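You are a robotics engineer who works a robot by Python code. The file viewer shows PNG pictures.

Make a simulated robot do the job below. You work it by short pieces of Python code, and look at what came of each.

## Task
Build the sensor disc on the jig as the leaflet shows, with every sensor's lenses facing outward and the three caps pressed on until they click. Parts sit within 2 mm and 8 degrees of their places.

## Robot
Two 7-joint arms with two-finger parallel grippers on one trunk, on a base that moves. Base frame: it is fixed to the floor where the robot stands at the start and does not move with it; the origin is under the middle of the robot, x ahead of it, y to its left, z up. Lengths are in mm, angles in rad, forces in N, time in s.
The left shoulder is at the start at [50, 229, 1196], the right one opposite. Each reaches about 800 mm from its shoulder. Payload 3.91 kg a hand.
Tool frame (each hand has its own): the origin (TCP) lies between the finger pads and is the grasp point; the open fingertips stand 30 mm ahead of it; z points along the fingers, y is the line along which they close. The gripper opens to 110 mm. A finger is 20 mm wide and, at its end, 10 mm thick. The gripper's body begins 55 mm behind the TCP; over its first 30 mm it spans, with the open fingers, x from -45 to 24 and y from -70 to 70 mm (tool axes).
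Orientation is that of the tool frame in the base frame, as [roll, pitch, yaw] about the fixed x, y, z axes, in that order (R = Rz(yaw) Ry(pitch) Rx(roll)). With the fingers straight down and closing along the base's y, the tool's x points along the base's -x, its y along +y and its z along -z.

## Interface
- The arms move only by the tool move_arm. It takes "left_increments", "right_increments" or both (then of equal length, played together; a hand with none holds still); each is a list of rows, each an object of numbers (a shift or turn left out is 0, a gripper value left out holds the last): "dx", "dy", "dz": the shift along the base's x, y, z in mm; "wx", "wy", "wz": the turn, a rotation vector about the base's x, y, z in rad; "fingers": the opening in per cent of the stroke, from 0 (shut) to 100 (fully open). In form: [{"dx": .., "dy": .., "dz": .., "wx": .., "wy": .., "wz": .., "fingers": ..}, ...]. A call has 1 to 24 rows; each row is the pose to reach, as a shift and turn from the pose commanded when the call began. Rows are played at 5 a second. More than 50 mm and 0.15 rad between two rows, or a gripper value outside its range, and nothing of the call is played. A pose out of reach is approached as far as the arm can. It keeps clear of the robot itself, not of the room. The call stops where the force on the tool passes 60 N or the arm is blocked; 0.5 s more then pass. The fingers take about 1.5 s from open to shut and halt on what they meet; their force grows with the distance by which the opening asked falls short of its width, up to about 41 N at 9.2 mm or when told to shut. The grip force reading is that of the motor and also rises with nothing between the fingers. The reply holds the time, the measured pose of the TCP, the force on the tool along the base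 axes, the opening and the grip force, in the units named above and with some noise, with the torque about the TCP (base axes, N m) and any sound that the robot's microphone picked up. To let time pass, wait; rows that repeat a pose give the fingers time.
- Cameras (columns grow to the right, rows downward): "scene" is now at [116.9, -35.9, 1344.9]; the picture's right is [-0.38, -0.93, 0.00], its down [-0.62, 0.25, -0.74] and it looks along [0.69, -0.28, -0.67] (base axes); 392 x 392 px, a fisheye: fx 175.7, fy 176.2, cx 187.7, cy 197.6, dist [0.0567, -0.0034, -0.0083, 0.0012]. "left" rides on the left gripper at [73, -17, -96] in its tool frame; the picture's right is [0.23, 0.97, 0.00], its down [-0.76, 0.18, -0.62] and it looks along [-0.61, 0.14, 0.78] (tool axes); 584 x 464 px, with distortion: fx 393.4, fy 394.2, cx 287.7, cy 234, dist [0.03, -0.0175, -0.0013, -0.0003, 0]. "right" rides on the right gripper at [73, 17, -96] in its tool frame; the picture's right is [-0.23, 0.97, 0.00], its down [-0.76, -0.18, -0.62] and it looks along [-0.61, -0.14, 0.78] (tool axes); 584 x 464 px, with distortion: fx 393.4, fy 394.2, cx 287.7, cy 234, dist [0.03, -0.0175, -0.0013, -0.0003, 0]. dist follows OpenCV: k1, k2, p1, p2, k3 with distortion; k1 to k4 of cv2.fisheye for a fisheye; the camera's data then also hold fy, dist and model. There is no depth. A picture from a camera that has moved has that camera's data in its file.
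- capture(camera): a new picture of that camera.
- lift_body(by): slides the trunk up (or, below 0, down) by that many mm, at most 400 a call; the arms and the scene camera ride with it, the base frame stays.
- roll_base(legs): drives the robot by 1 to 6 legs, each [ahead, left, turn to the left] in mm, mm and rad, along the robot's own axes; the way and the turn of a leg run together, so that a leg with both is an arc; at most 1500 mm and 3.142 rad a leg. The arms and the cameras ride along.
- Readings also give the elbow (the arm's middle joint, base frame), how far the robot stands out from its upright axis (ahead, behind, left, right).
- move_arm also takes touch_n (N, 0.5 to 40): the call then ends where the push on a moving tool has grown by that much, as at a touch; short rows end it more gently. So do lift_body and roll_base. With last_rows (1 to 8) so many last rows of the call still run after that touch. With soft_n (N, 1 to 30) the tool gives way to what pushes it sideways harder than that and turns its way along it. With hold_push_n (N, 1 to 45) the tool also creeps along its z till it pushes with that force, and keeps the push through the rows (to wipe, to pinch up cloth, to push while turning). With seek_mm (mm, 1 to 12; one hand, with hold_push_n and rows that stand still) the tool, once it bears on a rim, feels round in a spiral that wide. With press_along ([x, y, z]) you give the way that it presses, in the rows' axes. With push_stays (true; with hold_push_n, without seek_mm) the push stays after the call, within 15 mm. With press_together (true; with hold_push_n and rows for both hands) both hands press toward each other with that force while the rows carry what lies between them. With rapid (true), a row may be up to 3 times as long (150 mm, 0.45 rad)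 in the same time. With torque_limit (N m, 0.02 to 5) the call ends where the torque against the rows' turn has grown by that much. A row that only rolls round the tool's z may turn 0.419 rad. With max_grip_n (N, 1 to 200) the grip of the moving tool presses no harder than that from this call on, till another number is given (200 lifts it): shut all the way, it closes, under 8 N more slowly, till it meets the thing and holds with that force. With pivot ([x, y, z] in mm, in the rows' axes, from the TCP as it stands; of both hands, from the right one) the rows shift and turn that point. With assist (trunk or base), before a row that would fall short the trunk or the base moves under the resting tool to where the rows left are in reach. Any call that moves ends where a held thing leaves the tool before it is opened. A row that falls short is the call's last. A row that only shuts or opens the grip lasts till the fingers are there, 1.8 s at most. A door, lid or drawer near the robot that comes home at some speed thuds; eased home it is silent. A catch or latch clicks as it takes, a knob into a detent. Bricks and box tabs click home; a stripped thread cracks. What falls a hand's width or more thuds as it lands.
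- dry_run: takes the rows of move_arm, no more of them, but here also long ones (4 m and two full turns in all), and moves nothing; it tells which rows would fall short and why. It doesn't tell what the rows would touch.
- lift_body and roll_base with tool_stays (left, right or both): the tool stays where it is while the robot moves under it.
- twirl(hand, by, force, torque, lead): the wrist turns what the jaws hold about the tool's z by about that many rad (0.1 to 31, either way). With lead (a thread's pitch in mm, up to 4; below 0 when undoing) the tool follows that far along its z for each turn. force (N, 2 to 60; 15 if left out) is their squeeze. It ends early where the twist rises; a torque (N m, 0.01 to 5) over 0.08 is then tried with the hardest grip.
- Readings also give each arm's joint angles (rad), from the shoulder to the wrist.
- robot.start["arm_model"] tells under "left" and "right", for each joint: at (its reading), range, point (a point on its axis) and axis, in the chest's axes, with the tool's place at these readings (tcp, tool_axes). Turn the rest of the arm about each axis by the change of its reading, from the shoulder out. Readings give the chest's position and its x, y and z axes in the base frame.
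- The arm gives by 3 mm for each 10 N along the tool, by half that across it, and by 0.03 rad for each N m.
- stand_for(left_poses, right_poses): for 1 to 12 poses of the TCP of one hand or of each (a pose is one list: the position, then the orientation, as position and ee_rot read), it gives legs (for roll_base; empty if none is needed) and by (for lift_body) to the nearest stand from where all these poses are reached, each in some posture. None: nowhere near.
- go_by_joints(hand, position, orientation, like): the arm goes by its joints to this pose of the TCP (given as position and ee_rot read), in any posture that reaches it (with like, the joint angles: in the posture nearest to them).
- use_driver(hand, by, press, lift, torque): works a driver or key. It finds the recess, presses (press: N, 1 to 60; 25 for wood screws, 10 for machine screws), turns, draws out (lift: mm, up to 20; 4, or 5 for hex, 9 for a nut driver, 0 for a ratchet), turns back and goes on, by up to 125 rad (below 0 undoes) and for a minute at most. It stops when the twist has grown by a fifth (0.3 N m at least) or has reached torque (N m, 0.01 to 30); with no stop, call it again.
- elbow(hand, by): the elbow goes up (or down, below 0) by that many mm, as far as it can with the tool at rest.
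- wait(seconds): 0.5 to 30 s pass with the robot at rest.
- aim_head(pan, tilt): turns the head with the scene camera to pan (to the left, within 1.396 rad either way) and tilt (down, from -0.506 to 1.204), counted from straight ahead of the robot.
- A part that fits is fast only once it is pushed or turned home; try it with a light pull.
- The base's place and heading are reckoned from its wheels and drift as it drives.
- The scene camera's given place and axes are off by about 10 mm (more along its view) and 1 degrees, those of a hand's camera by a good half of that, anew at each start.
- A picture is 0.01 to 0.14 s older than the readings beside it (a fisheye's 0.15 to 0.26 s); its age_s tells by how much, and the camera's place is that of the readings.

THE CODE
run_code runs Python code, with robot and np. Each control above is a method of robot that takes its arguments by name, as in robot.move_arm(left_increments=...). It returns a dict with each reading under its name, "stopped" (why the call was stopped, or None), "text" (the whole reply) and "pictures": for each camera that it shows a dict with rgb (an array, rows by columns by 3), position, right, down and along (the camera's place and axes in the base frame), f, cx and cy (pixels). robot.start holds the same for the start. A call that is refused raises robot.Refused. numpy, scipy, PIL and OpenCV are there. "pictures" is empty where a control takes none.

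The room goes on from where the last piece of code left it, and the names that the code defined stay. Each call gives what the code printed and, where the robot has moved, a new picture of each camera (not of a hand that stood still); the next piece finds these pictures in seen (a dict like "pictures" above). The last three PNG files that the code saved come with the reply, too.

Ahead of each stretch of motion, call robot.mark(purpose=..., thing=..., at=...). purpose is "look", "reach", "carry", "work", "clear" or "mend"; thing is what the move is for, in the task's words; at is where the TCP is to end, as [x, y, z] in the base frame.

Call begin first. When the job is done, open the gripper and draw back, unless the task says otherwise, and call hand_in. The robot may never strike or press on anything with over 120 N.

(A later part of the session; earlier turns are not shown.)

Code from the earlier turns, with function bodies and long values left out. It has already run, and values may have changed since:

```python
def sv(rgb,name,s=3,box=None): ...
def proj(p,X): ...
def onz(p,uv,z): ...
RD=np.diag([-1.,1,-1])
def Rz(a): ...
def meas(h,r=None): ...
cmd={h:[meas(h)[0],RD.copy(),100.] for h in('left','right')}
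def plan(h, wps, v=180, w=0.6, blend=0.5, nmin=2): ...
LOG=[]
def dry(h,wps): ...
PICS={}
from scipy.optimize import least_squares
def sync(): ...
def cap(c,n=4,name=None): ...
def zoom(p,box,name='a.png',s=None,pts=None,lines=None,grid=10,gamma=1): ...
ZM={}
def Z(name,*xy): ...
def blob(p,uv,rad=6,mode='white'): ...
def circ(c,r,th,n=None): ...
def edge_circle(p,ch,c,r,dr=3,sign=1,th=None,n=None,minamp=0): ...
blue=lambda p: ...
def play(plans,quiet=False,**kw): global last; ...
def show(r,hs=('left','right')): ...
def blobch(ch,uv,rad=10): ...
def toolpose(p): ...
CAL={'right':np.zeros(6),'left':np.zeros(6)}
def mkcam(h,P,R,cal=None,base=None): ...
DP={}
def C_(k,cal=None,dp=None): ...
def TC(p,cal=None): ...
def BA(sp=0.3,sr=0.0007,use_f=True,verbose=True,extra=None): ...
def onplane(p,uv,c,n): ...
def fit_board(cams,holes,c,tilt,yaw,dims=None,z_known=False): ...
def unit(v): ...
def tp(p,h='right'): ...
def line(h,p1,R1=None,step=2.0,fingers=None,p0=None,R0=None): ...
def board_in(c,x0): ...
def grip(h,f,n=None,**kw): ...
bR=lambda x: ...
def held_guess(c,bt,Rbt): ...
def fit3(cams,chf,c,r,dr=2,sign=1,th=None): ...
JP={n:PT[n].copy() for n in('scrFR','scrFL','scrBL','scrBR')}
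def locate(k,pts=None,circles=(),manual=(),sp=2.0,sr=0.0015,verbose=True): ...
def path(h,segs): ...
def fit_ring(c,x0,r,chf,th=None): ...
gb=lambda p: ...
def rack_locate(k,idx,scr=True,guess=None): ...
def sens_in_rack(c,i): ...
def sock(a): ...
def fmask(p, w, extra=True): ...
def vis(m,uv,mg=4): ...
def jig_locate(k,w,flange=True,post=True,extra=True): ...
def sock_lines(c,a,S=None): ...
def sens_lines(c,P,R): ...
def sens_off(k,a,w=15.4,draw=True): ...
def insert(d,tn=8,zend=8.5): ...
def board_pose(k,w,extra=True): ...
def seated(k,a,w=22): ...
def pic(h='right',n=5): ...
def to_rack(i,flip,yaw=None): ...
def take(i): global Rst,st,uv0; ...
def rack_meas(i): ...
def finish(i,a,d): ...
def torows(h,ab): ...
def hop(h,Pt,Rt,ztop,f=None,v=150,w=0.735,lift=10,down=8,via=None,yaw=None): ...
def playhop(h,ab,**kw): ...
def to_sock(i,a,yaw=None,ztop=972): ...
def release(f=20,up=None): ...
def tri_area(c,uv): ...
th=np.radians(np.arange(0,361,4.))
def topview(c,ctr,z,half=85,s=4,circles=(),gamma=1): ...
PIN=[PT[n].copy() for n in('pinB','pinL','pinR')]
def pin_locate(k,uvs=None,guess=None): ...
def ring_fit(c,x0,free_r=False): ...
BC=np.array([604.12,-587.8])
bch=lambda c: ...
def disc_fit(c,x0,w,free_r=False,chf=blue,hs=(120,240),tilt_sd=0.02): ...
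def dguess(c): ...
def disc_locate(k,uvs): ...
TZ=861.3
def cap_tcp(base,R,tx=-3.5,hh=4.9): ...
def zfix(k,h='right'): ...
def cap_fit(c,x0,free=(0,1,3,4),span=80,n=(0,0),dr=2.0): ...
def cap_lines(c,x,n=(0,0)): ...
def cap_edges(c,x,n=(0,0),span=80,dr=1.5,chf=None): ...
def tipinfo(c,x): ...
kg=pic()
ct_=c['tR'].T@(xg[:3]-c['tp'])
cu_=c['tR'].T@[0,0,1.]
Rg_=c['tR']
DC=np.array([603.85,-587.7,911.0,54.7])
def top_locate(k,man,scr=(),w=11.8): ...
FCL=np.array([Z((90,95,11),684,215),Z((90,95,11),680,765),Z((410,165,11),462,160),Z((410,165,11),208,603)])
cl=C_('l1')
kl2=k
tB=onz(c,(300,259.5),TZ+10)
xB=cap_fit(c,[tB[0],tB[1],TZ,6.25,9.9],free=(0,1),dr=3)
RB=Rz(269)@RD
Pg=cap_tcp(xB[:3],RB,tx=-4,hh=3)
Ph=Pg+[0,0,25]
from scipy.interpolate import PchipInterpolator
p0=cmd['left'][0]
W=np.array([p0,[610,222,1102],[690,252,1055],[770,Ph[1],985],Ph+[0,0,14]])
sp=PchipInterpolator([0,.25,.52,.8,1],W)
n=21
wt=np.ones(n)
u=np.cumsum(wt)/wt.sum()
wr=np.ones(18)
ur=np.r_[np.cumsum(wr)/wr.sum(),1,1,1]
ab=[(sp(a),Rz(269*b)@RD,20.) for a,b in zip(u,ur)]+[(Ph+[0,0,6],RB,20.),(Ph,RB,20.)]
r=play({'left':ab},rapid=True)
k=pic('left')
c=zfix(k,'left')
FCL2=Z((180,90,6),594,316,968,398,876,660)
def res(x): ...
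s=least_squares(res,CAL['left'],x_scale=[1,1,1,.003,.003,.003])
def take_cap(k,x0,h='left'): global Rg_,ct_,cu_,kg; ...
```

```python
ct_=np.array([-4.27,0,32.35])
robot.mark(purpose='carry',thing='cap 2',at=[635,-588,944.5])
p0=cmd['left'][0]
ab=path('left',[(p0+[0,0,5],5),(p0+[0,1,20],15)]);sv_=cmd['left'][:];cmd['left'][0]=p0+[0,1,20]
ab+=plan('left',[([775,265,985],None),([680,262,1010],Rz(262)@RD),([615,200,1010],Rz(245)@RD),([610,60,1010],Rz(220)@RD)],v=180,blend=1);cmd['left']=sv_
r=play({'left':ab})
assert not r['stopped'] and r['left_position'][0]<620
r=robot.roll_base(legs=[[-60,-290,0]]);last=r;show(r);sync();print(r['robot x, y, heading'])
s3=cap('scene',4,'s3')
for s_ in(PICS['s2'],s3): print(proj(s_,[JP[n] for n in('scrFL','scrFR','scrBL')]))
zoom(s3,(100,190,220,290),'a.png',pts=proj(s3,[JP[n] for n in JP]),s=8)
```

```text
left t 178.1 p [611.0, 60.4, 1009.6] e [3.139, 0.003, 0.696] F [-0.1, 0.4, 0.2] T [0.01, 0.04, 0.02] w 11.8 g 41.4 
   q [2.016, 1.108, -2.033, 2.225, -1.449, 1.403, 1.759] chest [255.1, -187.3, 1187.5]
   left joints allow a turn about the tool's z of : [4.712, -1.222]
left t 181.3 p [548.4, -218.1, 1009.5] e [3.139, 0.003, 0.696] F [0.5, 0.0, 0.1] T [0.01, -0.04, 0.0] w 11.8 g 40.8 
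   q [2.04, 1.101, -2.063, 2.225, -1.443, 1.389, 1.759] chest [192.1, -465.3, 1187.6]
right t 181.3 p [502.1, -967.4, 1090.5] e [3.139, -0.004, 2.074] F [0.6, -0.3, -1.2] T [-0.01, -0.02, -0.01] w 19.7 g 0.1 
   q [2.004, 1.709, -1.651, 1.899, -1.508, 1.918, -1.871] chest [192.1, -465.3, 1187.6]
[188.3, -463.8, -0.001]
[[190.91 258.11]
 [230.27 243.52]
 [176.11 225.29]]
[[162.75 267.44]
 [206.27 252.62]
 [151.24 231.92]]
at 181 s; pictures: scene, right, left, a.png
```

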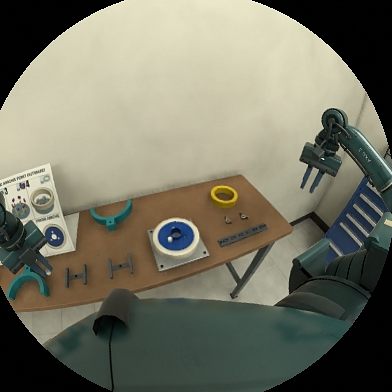

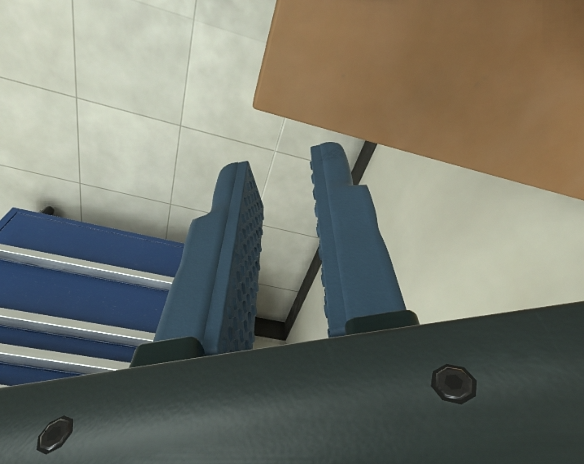

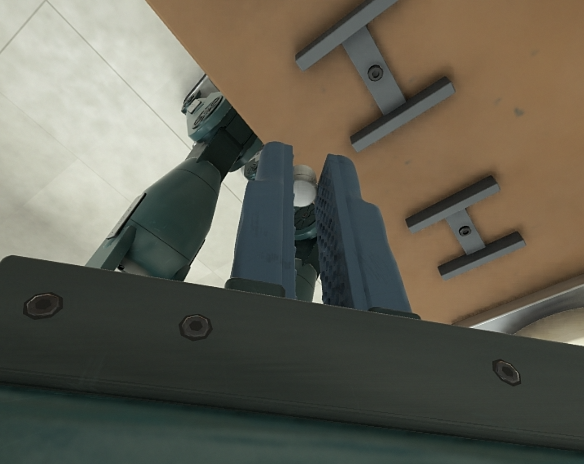

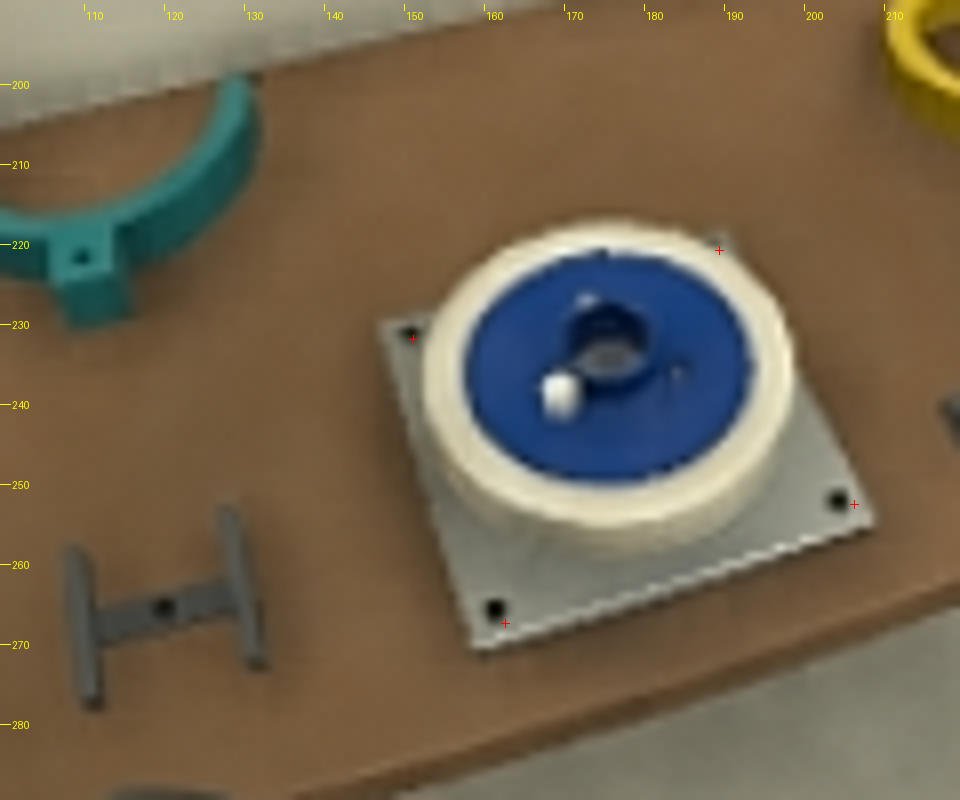

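```python
Rt=Rz(-90)@Rg_;Pt=PIN[0]+[0,0,11.5]-Rt@ct_
ab=plan('left',[(Pt+[-8,40,32],Rz(-87)@Rg_),(Pt+[0,0,8],Rt)],v=170,blend=1)+line('left',Pt,Rt,4,p0=Pt+[0,0,8],R0=Rt)
r=play({'left':ab})
def top_locate(k,man,scr=(),w=11.8,sr=0.0015,dp0=None,skip=()):
    m=fmask(PICS[k],w);dp=np.zeros(6) if dp0 is None else np.array(dp0);r0=dp[3:].copy();O=list(man)
    for it in range(4):
        c=C_(k,None,dp)
        t_=np.array([t for t in np.arange(0,360,8.) if vis(m,proj(c,circ(DC[:3],DC[3],np.radians([t]))),4)])
        e=edge_circle(c,blue(c),DC[:3],DC[3],[6,3,1.2,1.2][it],1,t_,minamp=.4)
        if it==2:
            for n in scr: O.append((JP[n],blob(c,proj(c,JP[n]),int(7*393/((JP[n]-c['position'])@c['along']))+2,'dark')))
        def res(dp):
            c=C_(k,None,dp);return np.concatenate([dp[:3]/3,(dp[3:]-r0)/sr,(np.linalg.norm(onz(c,e,DC[2])-DC[:3],axis=1)-DC[3])/0.3]+[(proj(c,X)-uv)/0.5 for X,uv in O])
        dp=least_squares(res,dp,loss='soft_l1' if it<2 else 'cauchy',f_scale=1.5,x_scale=[1,1,1,.003,.003,.003]).x
    DP[k]=dp;c=C_(k);print('locate',k,dp[:3],dp[3:]*1000,[list(np.round(proj(c,X)-uv,1)) for X,uv in O],len(e),round(float(np.median(np.abs(np.linalg.norm(onz(c,e,DC[2])-DC[:3],axis=1)-DC[3]))),2));return c
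k=pic('left');c=top_locate(k,[]);d=c['tp']+c['tR']@ct_-PIN[0];print(d,np.degrees(c['tR']@cu_)[:2])
zoom(c,(200,120,380,260),'a.png',gamma=.8,lines=[proj(c,circ(X,2.05,th)) for X in PIN]+cap_lines(c,np.r_[c['tp']+c['tR']@ct_,6.25,9.9]));print(ZM['a.png'])
```

```text
left t 184.6 p [633.6, -589.4, 962.1] e [-3.136, 0.003, -0.02] F [0.6, -0.4, 0.6] T [0.0, -0.02, -0.03] w 11.8 g 41.2 
   q [1.686, -0.178, -1.855, 1.183, -1.344, 1.342, 1.299] chest [193.1, -465.6, 1188.6]
   left joints allow a turn about the tool's z of : [4.189, -1.745]
locate l70 [-1.65 -2.71 -0.96] [-0.09 -0.12  0.02] [] 27 0.04
[-3.56 -2.24 12.35] [-0.22 -0.12]
(200, 120, 7)
at 185 s; pictures: scene, left, a.png
```

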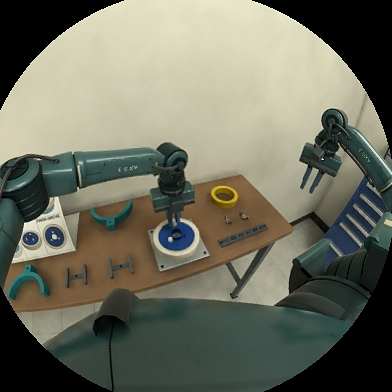

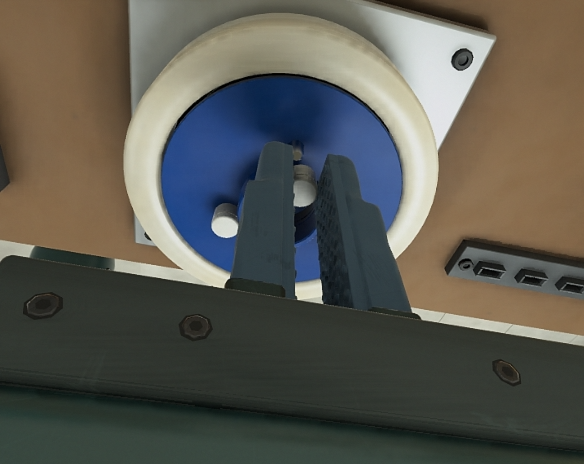

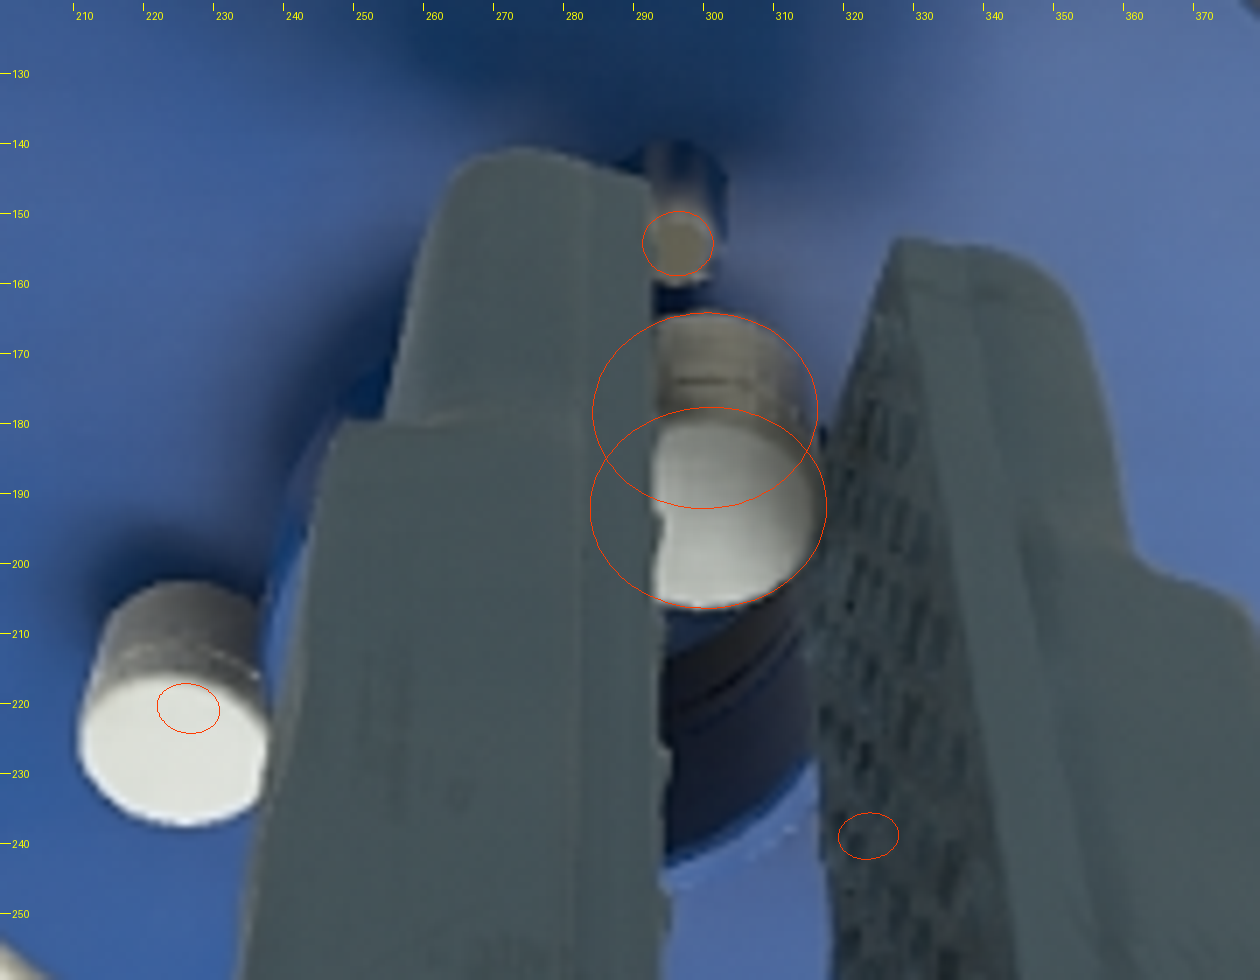

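```python
tgt=PIN[0]+[-0.3,0,0];d=c['tp']+c['tR']@ct_-tgt;p0=cmd['left'][0];k0=k
r=play({'left':path('left',[(p0+[-d[0]*.85,-d[1]*.85,-4],2.5),(p0+[-d[0]*.85,-d[1]*.85,-9],2.5)])},touch_n=4)
k=pic('left');c=top_locate(k,[],dp0=DP[k0]);d=c['tp']+c['tR']@ct_-tgt;print(d)
```

```text
left t 186.1 p [638.4, -587.2, 952.5] e [-3.136, 0.003, -0.02] F [-0.1, -0.3, 0.1] T [0.02, -0.03, 0.0] w 11.8 g 41.1 
   q [1.669, -0.18, -1.868, 1.168, -1.353, 1.33, 1.286] chest [193.1, -465.6, 1188.6]
   left joints allow a turn about the tool's z of : [4.189, -1.745]
locate l71 [-2.12 -3.65 -0.64] [-0.24 -0.24  0.03] [] 26 0.04
[ 0.47 -0.75  3.15]
at 186 s; pictures: scene, left
```

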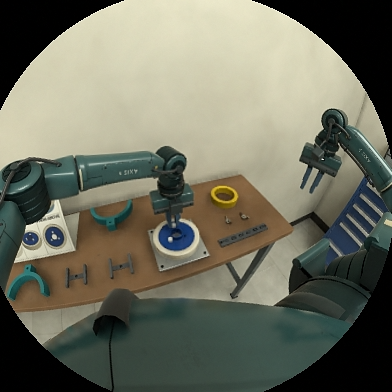

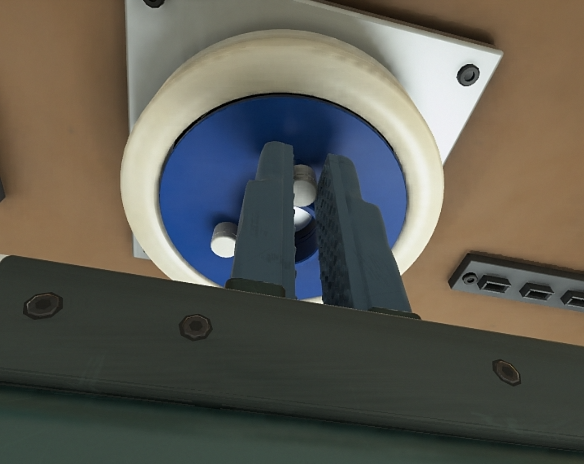

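```python
def cap_off(h='left'):
    global k
    k0=k;k=pic(h);c=top_locate(k,[],dp0=DP[k0]);d=c['tp']+c['tR']@ct_-tgt;print('off',d)
    zoom(c,(250,130,350,220),'a.png',gamma=.7,lines=cap_lines(c,np.r_[c['tp']+c['tR']@ct_,6.25,9.9]),s=8);return d
def press_cap(d,name,h='left'):
    p0=cmd[h][0];e=-d[:2]*0.75
    r=play({h:path(h,[(p0+[*e,-1.5],1.5),(p0+[*e,-d[2]-6.5],1.3)])},touch_n=5)
    d=cap_off(h)
    if d[2]<-2.5:
        robot.mark(purpose='work',thing=name,at=[float(v) for v in meas(h)[0]-[0,0,1.5]])
        p0=cmd[h][0];dz=9-0.35*max(r[h+'_contact_force'][2],0)
        r=play({h:path(h,[(p0+[0,0,-dz],1.5)])},touch_n=38);d=cap_off(h)
    return d
d=press_cap(d,'cap 2')
```

```text
left t 188.1 p [638.6, -585.7, 945.7] e [-3.136, 0.003, -0.019] F [0.1, -0.2, 5.2] T [0.03, 0.01, 0.01] w 11.8 g 41.1 
   q [1.655, -0.178, -1.876, 1.168, -1.361, 1.318, 1.288] chest [192.8, -465.5, 1188.6]
   left joints allow a turn about the tool's z of : [4.189, -1.745]
locate l72 [-1.29 -2.   -0.33] [-0.23 -0.22  0.05] [] 25 0.04
off [-0.03  0.17 -4.18]
left t 189.4 p [637.6, -587.0, 945.5] e [-3.139, 0.0, -0.019] F [0.8, 0.7, 19.4] T [0.04, 0.1, -0.04] w 11.8 g 40.9 
   q [1.651, -0.178, -1.876, 1.166, -1.365, 1.312, 1.288] chest [191.6, -465.1, 1188.3]
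   left joints allow a turn about the tool's z of : [4.189, -1.745]
   heard : snap
locate l73 [ 0.16 -2.27 -0.29] [-0.51 -0.38  0.06] [] 25 0.05
off [ 0.35 -0.   -5.31]
at 189 s; pictures: scene, left, a.png
```

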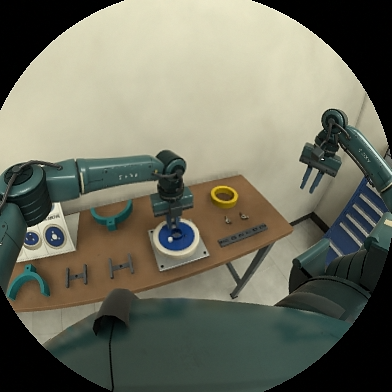

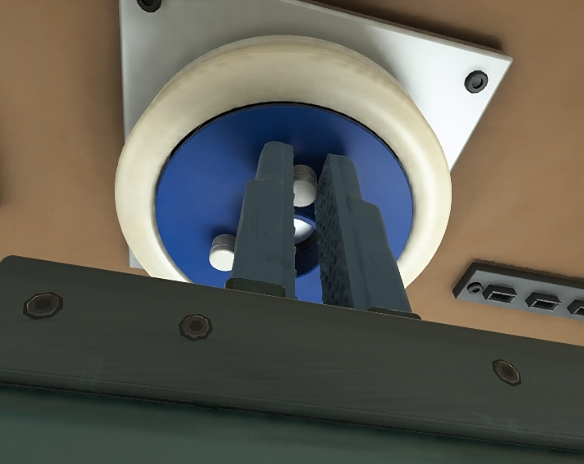

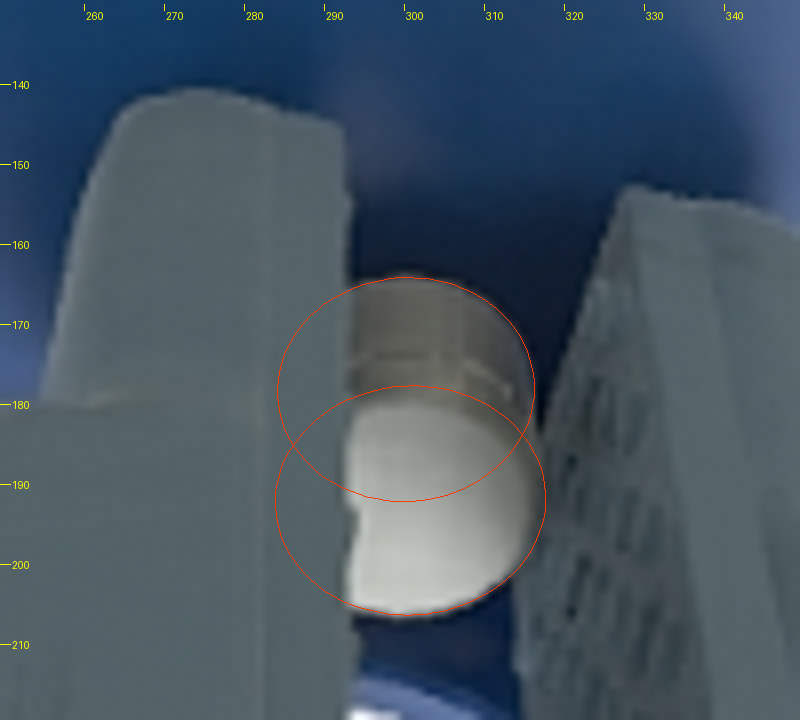

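```python
def pull_release(name,h='left',up=9.5):
    p0=cmd[h][0];ab=path(h,[(p0+[0,0,up-2.8],3.4),(p0+[0,0,up],1.4)]);r=play({h:ab+[ab[-1]]});d=cap_off(h)
    assert d[2]<-3.9
    robot.mark(purpose='clear',thing=name,at=[float(v) for v in meas(h)[0]+[0,0,30]])
    return play({h:[(cmd[h][0]+[0,0,-1],cmd[h][1],19.)]})
r=pull_release('cap 2')
cA=C_(kl2);tA=onz(cl,(401.5,136.5),TZ+10);print(onz(cA,(212.5,8.5),TZ+10),onz(C_('l1'),(401.5,136.5),TZ+10))
xA=np.array([546,123.5,TZ,6.25,9.9]);RA=Rz(119)@RD;Pg=cap_tcp(xA[:3],RA,tx=-4,hh=3)
robot.mark(purpose='reach',thing='cap 3',at=[float(v) for v in Pg])
ab=hop('left',Pg+[0,0,25],RA,1000,lift=18,down=10,v=225);print(len(ab))
r=playhop('left',ab);k=pic('left')
```

```text
left t 190.5 p [637.3, -587.3, 945.5] e [-3.137, 0.003, -0.021] F [3.1, 1.1, 0.1] T [0.02, -0.1, -0.04] w 11.8 g 40.6 
   q [1.655, -0.18, -1.876, 1.169, -1.363, 1.316, 1.292] chest [192.9, -466.8, 1189.2]
   left joints allow a turn about the tool's z of : [4.189, -1.745]
locate l74 [-0.53 -0.75 -1.  ] [-0.64 -0.42  0.07] [] 25 0.04
off [ 0.42  0.08 -5.16]
left t 191.3 p [637.1, -587.4, 944.3] e [-3.137, 0.003, -0.023] F [0.5, -0.2, 1.1] T [0.01, 0.01, -0.02] w 21.0 g 0.0 
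   q [1.653, -0.18, -1.878, 1.169, -1.365, 1.314, 1.292] chest [192.7, -466.8, 1189.3]
   left joints allow a turn about the tool's z of : [4.189, -1.745]
[545.58 122.64 871.3 ] [545.18 123.21 871.3 ]
23
left t 196.2 p [547.1, 118.9, 919.8] e [-3.14, 0.003, -1.062] F [0.2, -0.3, 0.4] T [0.01, 0.01, 0.01] w 21.0 g 0.1 
   q [1.71, 1.581, -1.96, 1.492, -1.557, 1.323, -1.15] chest [192.8, -466.8, 1188.7]
   left joints allow a turn about the tool's z of : [1.745, -4.014]
at 196 s; pictures: scene, left, a.png
```

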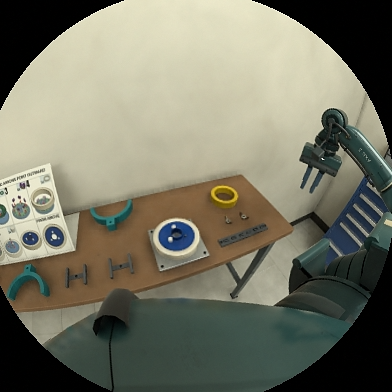

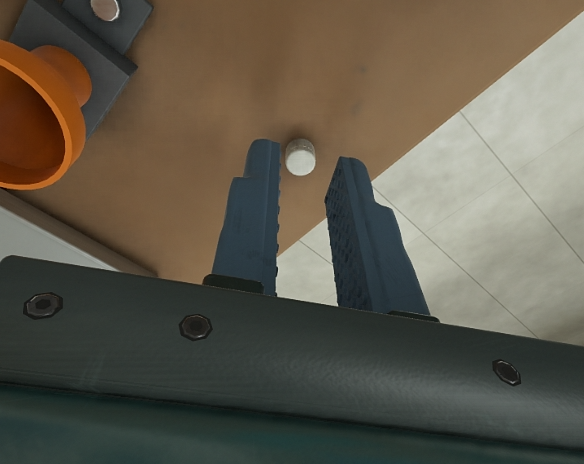

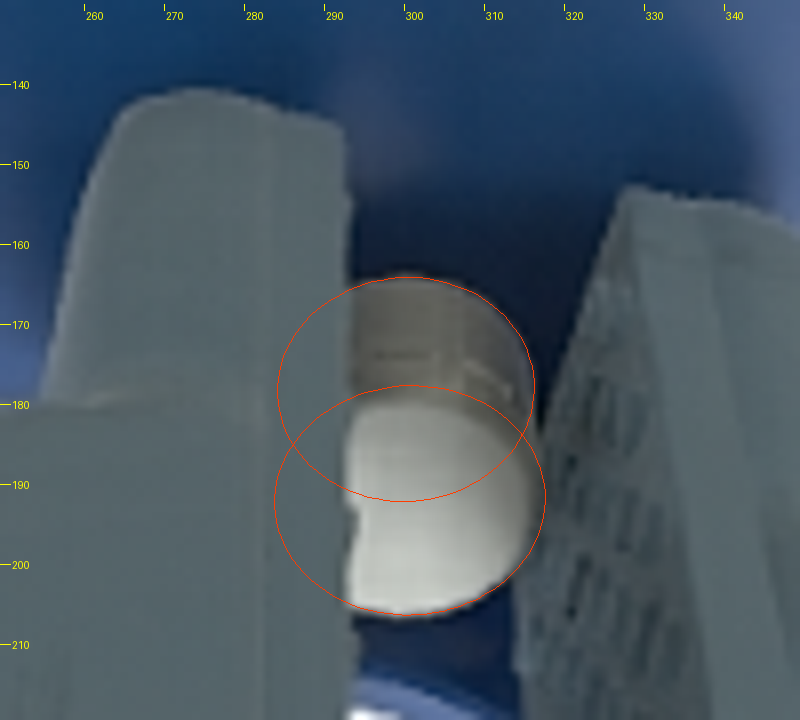

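```python
c=zfix(k,'left');cA=C_(kl2)
rim1=[(20,52),(58,100),(71,150),(55,178),(15,188)];rim2=[(208.5,143),(232,120),(256.5,143),(233,165.5)]
s=least_squares(lambda x:np.r_[np.linalg.norm(onz(c,rim1,x[2])-x[:3],axis=1)-x[3],np.linalg.norm(onz(cA,rim2,x[2])-x[:3],axis=1)-x[3]],[635,153,915,21]);print('funnel',s.x)
assert s.x[2]<935
take_cap(k,xA)
ct_[1]=0;ct_[2]+=0.1
tgt=PIN[2].copy();Rt=Rz(-60)@Rg_;Pt=tgt+[1.3,2.0,10]-Rt@ct_
robot.mark(purpose='carry',thing='cap 3',at=[float(Pt[0]),float(Pt[1]),float(Pt[2]-15)])
ab=hop('left',Pt,Rt,1000,lift=18,down=8,v=220);print(len(ab))
r=playhop('left',ab)
k=pic('left');c=top_locate(k,[]);d=c['tp']+c['tR']@ct_-tgt;print(d,np.degrees(c['tR']@cu_)[:2])
zoom(c,(200,120,380,260),'a.png',gamma=.8,lines=[proj(c,circ(X,2.05,th)) for X in PIN]+cap_lines(c,np.r_[c['tp']+c['tR']@ct_,6.25,9.9]))
```

```text
funnel [632.55 155.41 916.99  21.83]
cap [542.41 125.01 861.3    6.25   9.9 ] 21 23 0.056 tool [-5.58  0.72 58.04]
cap [542.41 125.01 861.31   6.25   9.9 ] 21 23 0.057 tool [-5.58  0.72 58.03]
[ -1.45   1.12 -25.03]
left t 198.3 p [546.9, 120.3, 893.9] e [-3.14, 0.003, -1.062] F [0.4, 0.7, 0.2] T [0.0, 0.01, -0.03] w 21.0 g 0.1 
   q [1.655, 1.559, -1.991, 1.47, -1.538, 1.237, -1.154] chest [192.7, -466.8, 1188.7]
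   left joints allow a turn about the tool's z of : [1.745, -4.014]
cap [542.82 125.93 861.3    6.25   9.9 ] 19 23 0.055 tool [-4.97 -0.14 32.42]
axis meets tip edge at tool x,y [-4.98 -0.14] height 2.42
cap [542.47 126.25 860.56   6.25   9.9 ] 19 23 0.042 tool [-5.41  0.01 33.17]
left t 199.1 p [546.9, 120.2, 893.9] e [-3.14, 0.003, -1.062] F [0.1, -0.2, -1.1] T [-0.02, 0.0, -0.02] w 11.5 g 41.0 
   q [1.655, 1.559, -1.991, 1.47, -1.538, 1.237, -1.154] chest [192.7, -466.9, 1188.7]
   left_mean force : [-0.19, -0.22, -0.19]
   right_mean force : [0.19, 0.09, 0.06]
   left joints allow a turn about the tool's z of : [1.745, -4.014]
cap [543.06 126.08 861.3    6.25   9.9 ] 12 14 0.062 tool [-5.   -0.35 32.43]
axis meets tip edge at tool x,y [-5.01 -0.36] height 2.43
24
left t 204.2 p [589.7, -614.9, 960.7] e [3.141, 0.002, -2.105] F [-0.6, -0.1, 0.4] T [0.0, 0.0, 0.0] w 11.5 g 41.4 
   q [1.613, -0.209, -1.742, 1.279, -1.48, 1.412, -0.625] chest [192.4, -466.0, 1187.9]
   left joints allow a turn about the tool's z of : [2.269, -3.665]
locate l78 [-0.87 -1.75 -0.71] [-0.21  0.44 -0.  ] [] 27 0.07
[ 0.15 -0.21 10.39] [0.09 0.06]
at 204 s; pictures: scene, left, a.png
```

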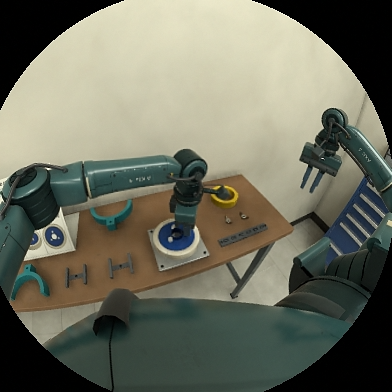

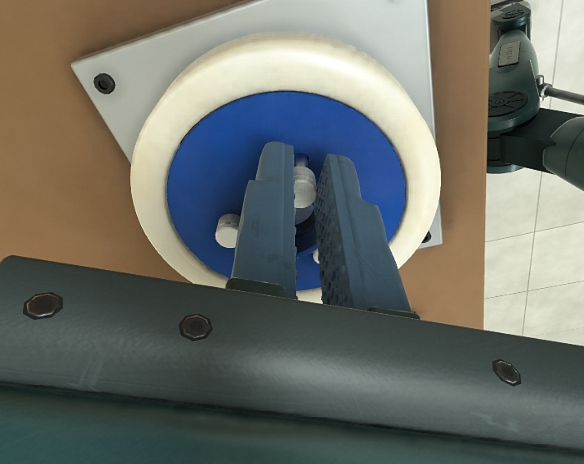

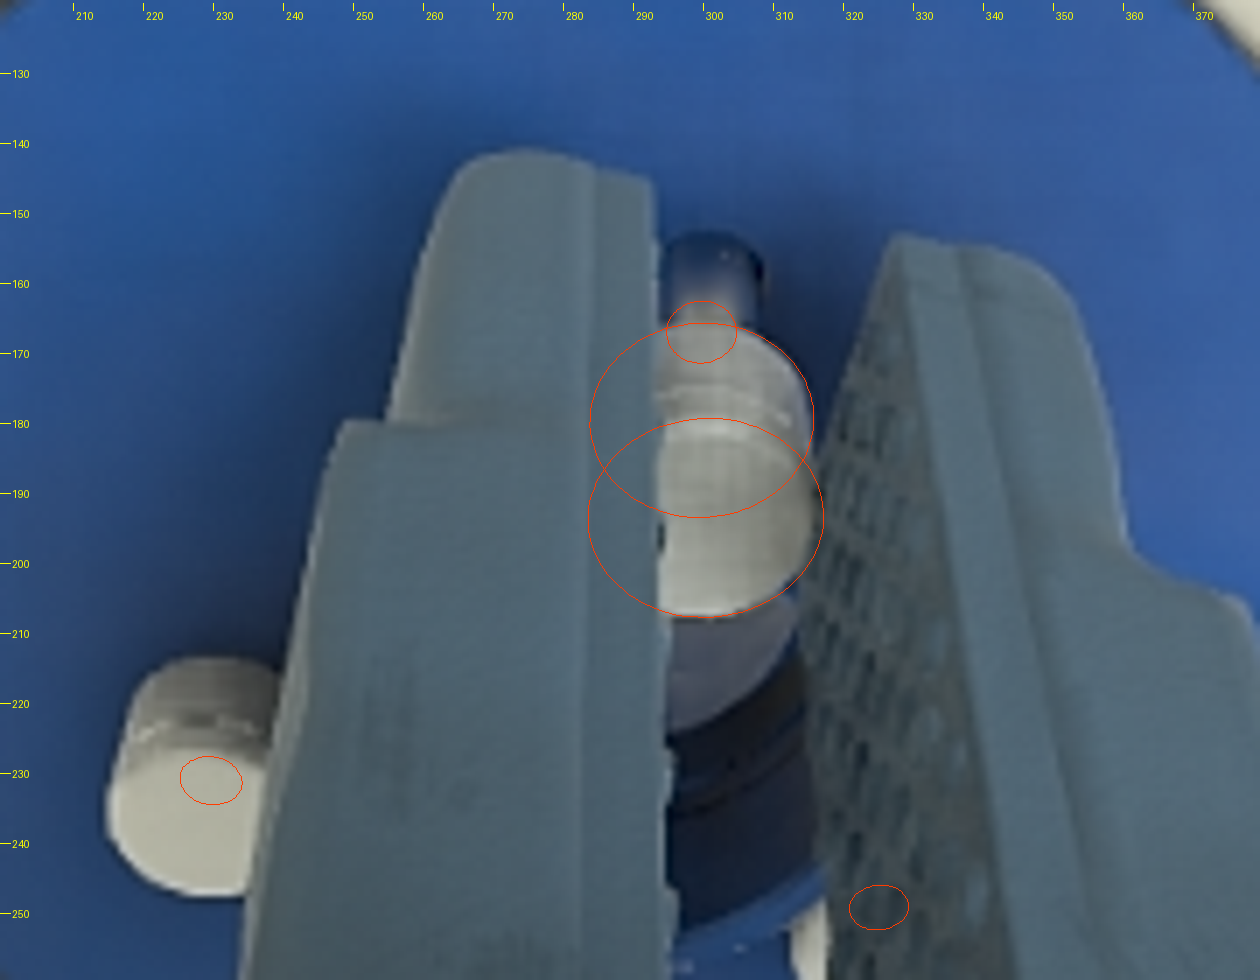

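```python
def press_cap(d,name,h='left'):
    p0=cmd[h][0];e=-d[:2]*0.75
    r=play({h:path(h,[(p0+[*e,-d[2]+1.8],3),(p0+[*e,-d[2]-6.5],1.3)])},touch_n=5)
    d=cap_off(h)
    if d[2]<-2.5:
        robot.mark(purpose='work',thing=name,at=[float(v) for v in meas(h)[0]-[0,0,1.5]])
        p0=cmd[h][0];dz=9-0.35*max(r[h+'_contact_force'][2],0)
        r=play({h:path(h,[(p0+[0,0,-dz],1.5)])},touch_n=38);d=cap_off(h)
    return d
d=press_cap(d,'cap 3')
```

```text
left t 207.0 p [586.9, -614.2, 947.0] e [3.141, 0.0, -2.105] F [-0.7, -1.5, 0.4] T [-0.01, 0.01, 0.01] w 11.5 g 40.8 
   q [1.588, -0.208, -1.761, 1.279, -1.499, 1.389, -0.623] chest [192.2, -466.2, 1187.9]
STOP stopped in row 10 (left hand): the force on the tool changed by as much as was asked; the commanded pose now lies on the row's line, as far along as the tool got
   left joints allow a turn about the tool's z of : [2.269, -3.665]
   stopped in row 10 (left hand) : the force on the tool changed by as much as was asked; the commanded pose now lies on the row's line, as far along as the tool got
locate l79 [ 0.17 -1.3  -0.59] [-0.31  0.61 -0.01] [] 25 0.03
off [-0.46  0.62 -3.88]
left t 208.5 p [588.3, -613.0, 945.2] e [-3.139, -0.001, -2.105] F [-1.6, -1.3, 17.5] T [0.07, 0.04, 0.02] w 11.5 g 40.8 
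   q [1.585, -0.211, -1.763, 1.274, -1.503, 1.388, -0.625] chest [190.4, -465.8, 1188.7]
   left joints allow a turn about the tool's z of : [2.269, -3.665]
   heard : snap
locate l80 [-0.17 -1.24  0.27] [-0.45  0.92 -0.01] [] 25 0.06
off [-0.64  0.18 -5.31]
at 209 s; pictures: scene, left, a.png
```

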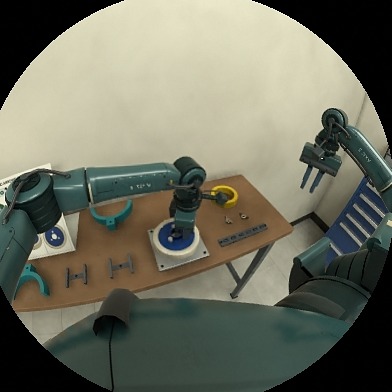

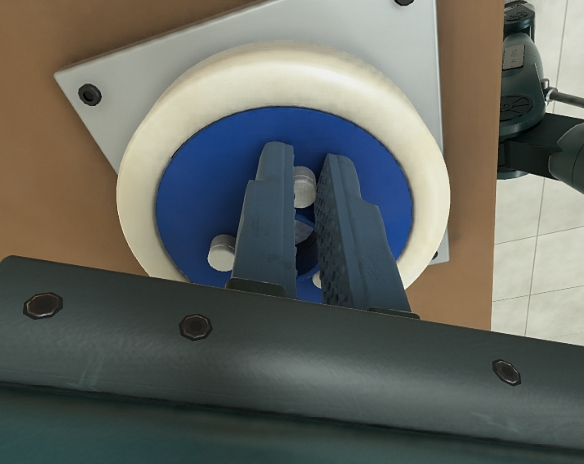

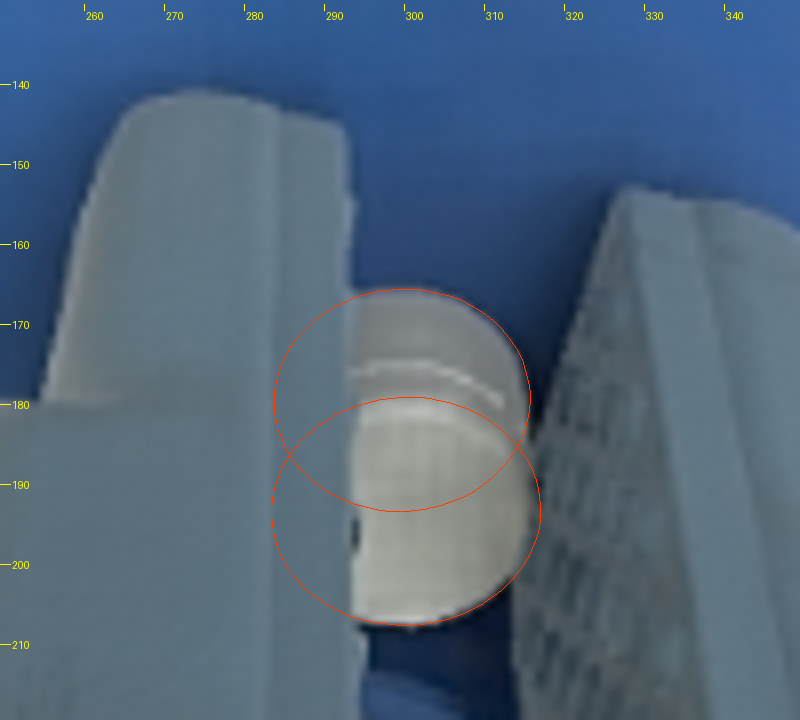

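```python
r=pull_release('cap 3',up=9.2)
p0=cmd['left'][0]
ab=path('left',[(p0+[0,0,5],5),(p0+[0,0,20],15)]);sv_=cmd['left'][:];cmd['left'][0]=p0+[0,0,20]
ab+=plan('left',[(p0+[0,8,68],None,100)],v=90);cmd['left']=sv_
r=play({'left':ab},max_grip_n=200)
k=pic('left');k=pic('left');c=top_locate(k,[],w=110);kf=k
CAPCH=lambda c:c['rgb'][...,0].astype(float)
for X in PIN: cap_fit(c,np.r_[X[:2],912.4,6.25,9.9],free=(0,1))
sv(topview(c,BC,911,s=6,circles=[(BC,55.45),(BC,71)]),'a.png',1)
```

```text
left t 209.8 p [589.5, -613.6, 945.2] e [3.14, 0.0, -2.104] F [0.1, -1.5, -1.2] T [-0.02, 0.03, -0.01] w 11.5 g 41.0 
   q [1.587, -0.209, -1.761, 1.274, -1.497, 1.391, -0.627] chest [192.0, -465.4, 1187.7]
   left joints allow a turn about the tool's z of : [2.269, -3.665]
locate l81 [-2.24 -3.29 -0.19] [-0.48  0.97 -0.01] [] 25 0.04
off [-0.5  -0.   -5.02]
left t 210.5 p [589.2, -611.5, 946.5] e [3.14, 0.0, -2.104] F [0.0, -0.6, 0.4] T [-0.02, -0.03, -0.01] w 21.2 g 0.1 
   q [1.587, -0.208, -1.761, 1.276, -1.497, 1.391, -0.627] chest [192.0, -465.3, 1187.8]
   left joints allow a turn about the tool's z of : [2.269, -3.665]
left t 212.1 p [588.4, -604.1, 1013.3] e [-3.138, 0.004, -2.11] F [0.4, -0.1, 0.0] T [0.01, -0.03, -0.02] w 109.9 g 0.1 
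   q [1.7, -0.164, -1.665, 1.332, -1.424, 1.491, -0.621] chest [192.0, -465.3, 1187.8]
   left joints allow a turn about the tool's z of : [2.269, -3.665]
locate l83 [-0.94 -4.79 -1.02] [-0.25  0.24 -0.01] [] 31 0.04
cap [ 630.8  -588.53  912.4     6.25    9.9 ] 21 23 0.056 tool [-37.49 -28.48 100.35]
cap [ 590.92 -564.41  912.4     6.25    9.9 ] 20 23 0.078 tool [-37.69  18.12 100.31]
cap [ 590.11 -611.02  912.4     6.25    9.9 ] 21 23 0.048 tool [  2.71  -5.12 100.13]
at 212 s; pictures: scene, left, a.png
```

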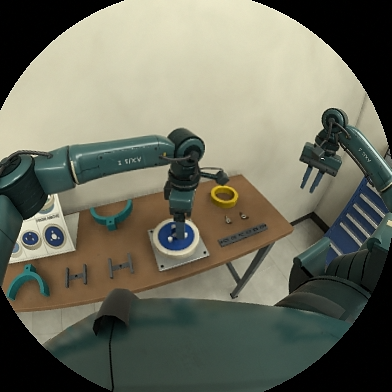

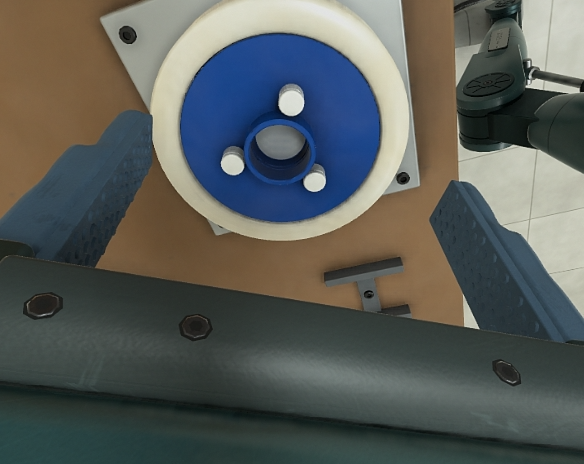

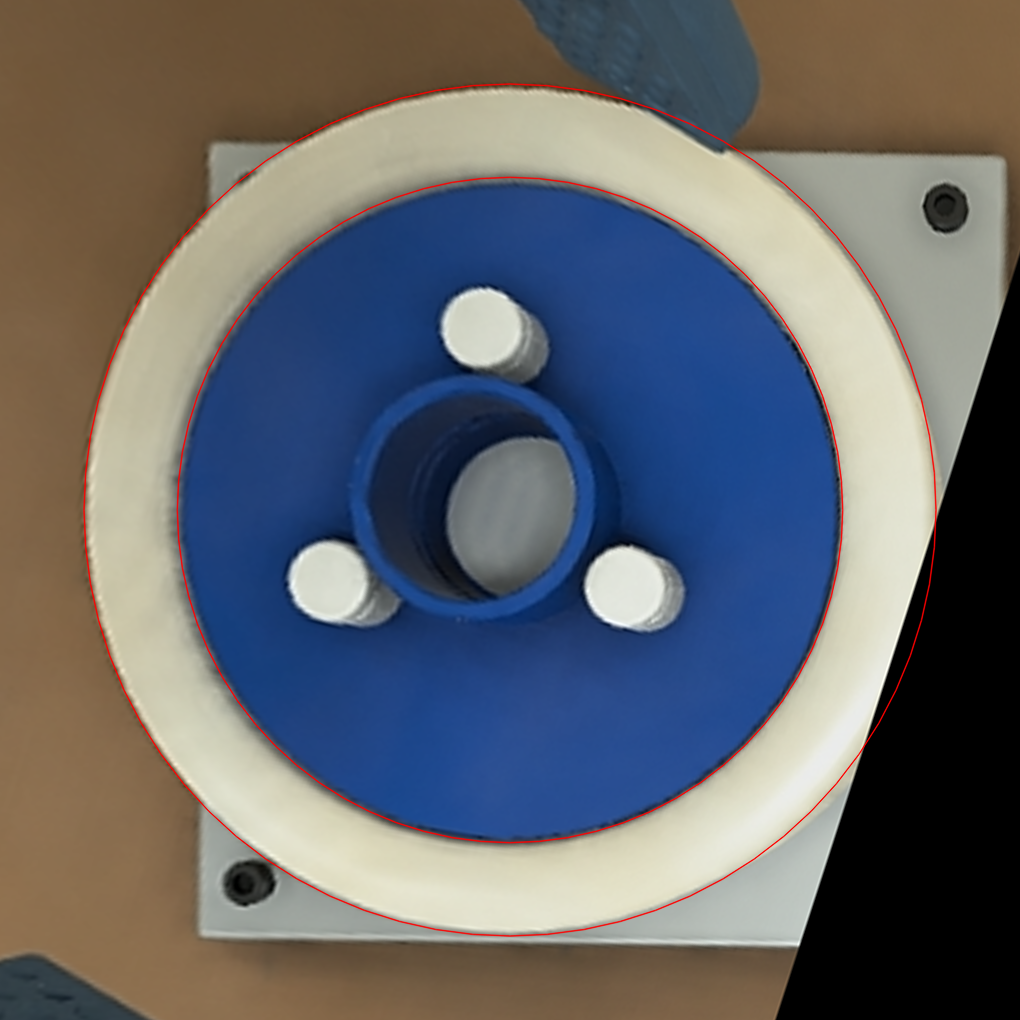

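```python
c=C_(kf)
for n in('scrBR','scrFL'): print(n,onz(c,blob(c,proj(c,JP[n]),15,'dark'),JP[n][2])-JP[n])
print(PIN)
robot.mark(purpose='clear',thing='sensor disc',at=[500,-200,1110])
ab=plan('left',[([500,-200,1110],Rz(30)@RD,100)],v=200)
r=play({'left':ab,'right':[(cmd['right'][0],cmd['right'][1],100.)]},max_grip_n=200)
s=cap('scene',4,'s9');zoom(s,(0,140,310,320),'a.png',grid=0)
print([(q['t'],q['heard']) for q in LOG if 'heard' in q])
```

```text
scrBR [ 0.01 -0.44  0.  ]
scrFL [-0.42 -0.39  0.  ]
[array([ 631.02, -588.49,  917.78]), array([ 591.27, -564.45,  917.83]), array([ 590.41, -611.12,  917.85])]
left t 215.1 p [500.5, -197.9, 1108.4] e [-3.14, 0.009, -2.619] F [0.4, 0.5, -0.7] T [0.0, 0.01, 0.0] w 109.9 g 0.1 
   q [1.862, 1.262, -1.443, 2.313, -1.232, 1.801, -1.52] chest [191.3, -465.1, 1188.0]
right t 215.1 p [501.0, -966.3, 1090.1] e [3.139, -0.005, 2.074] F [0.1, -0.4, 0.0] T [0.01, 0.0, -0.02] w 110.0 g 0.1 
   q [2.032, 1.709, -1.676, 1.897, -1.51, 1.922, -1.871] chest [191.3, -465.1, 1188.0]
   left joints allow a turn about the tool's z of : [1.396, -4.538]
   right joints allow a turn about the tool's z of : [4.887, -1.047]
[(158.9, 'snap'), (189.4, 'snap'), (208.5, 'snap')]
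at 215 s; pictures: scene, right, left, a.png
```

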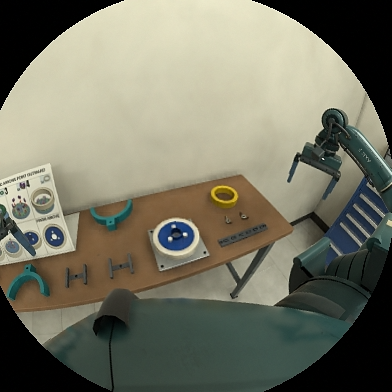

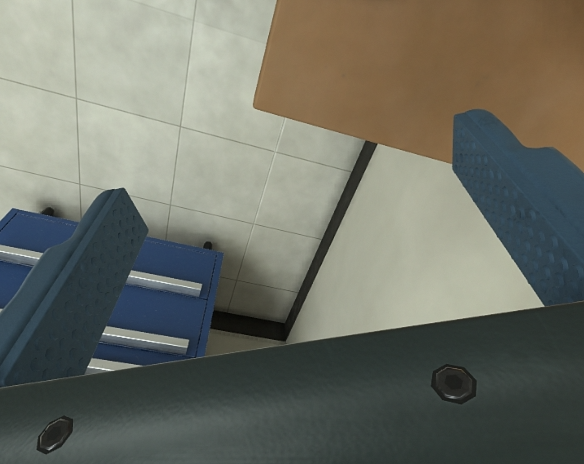

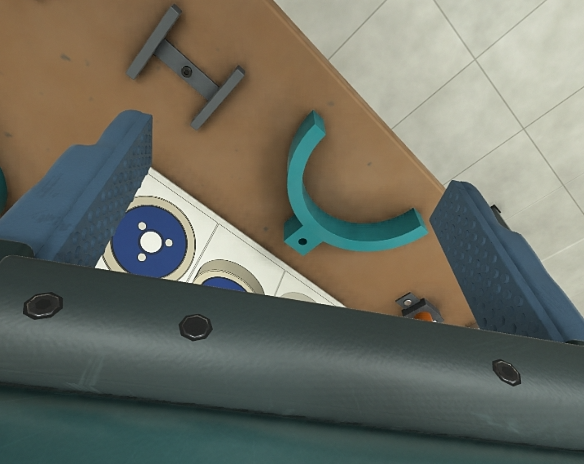

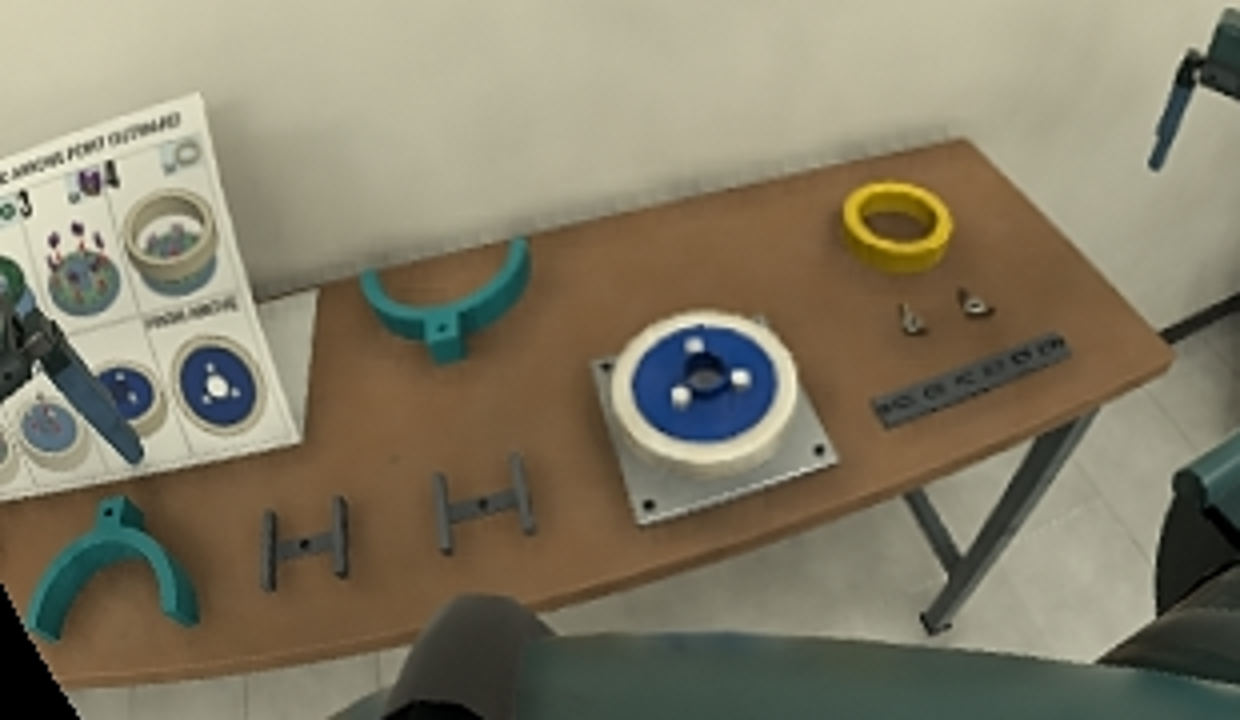

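Request:
hand_in()

```text
Handed in.
```

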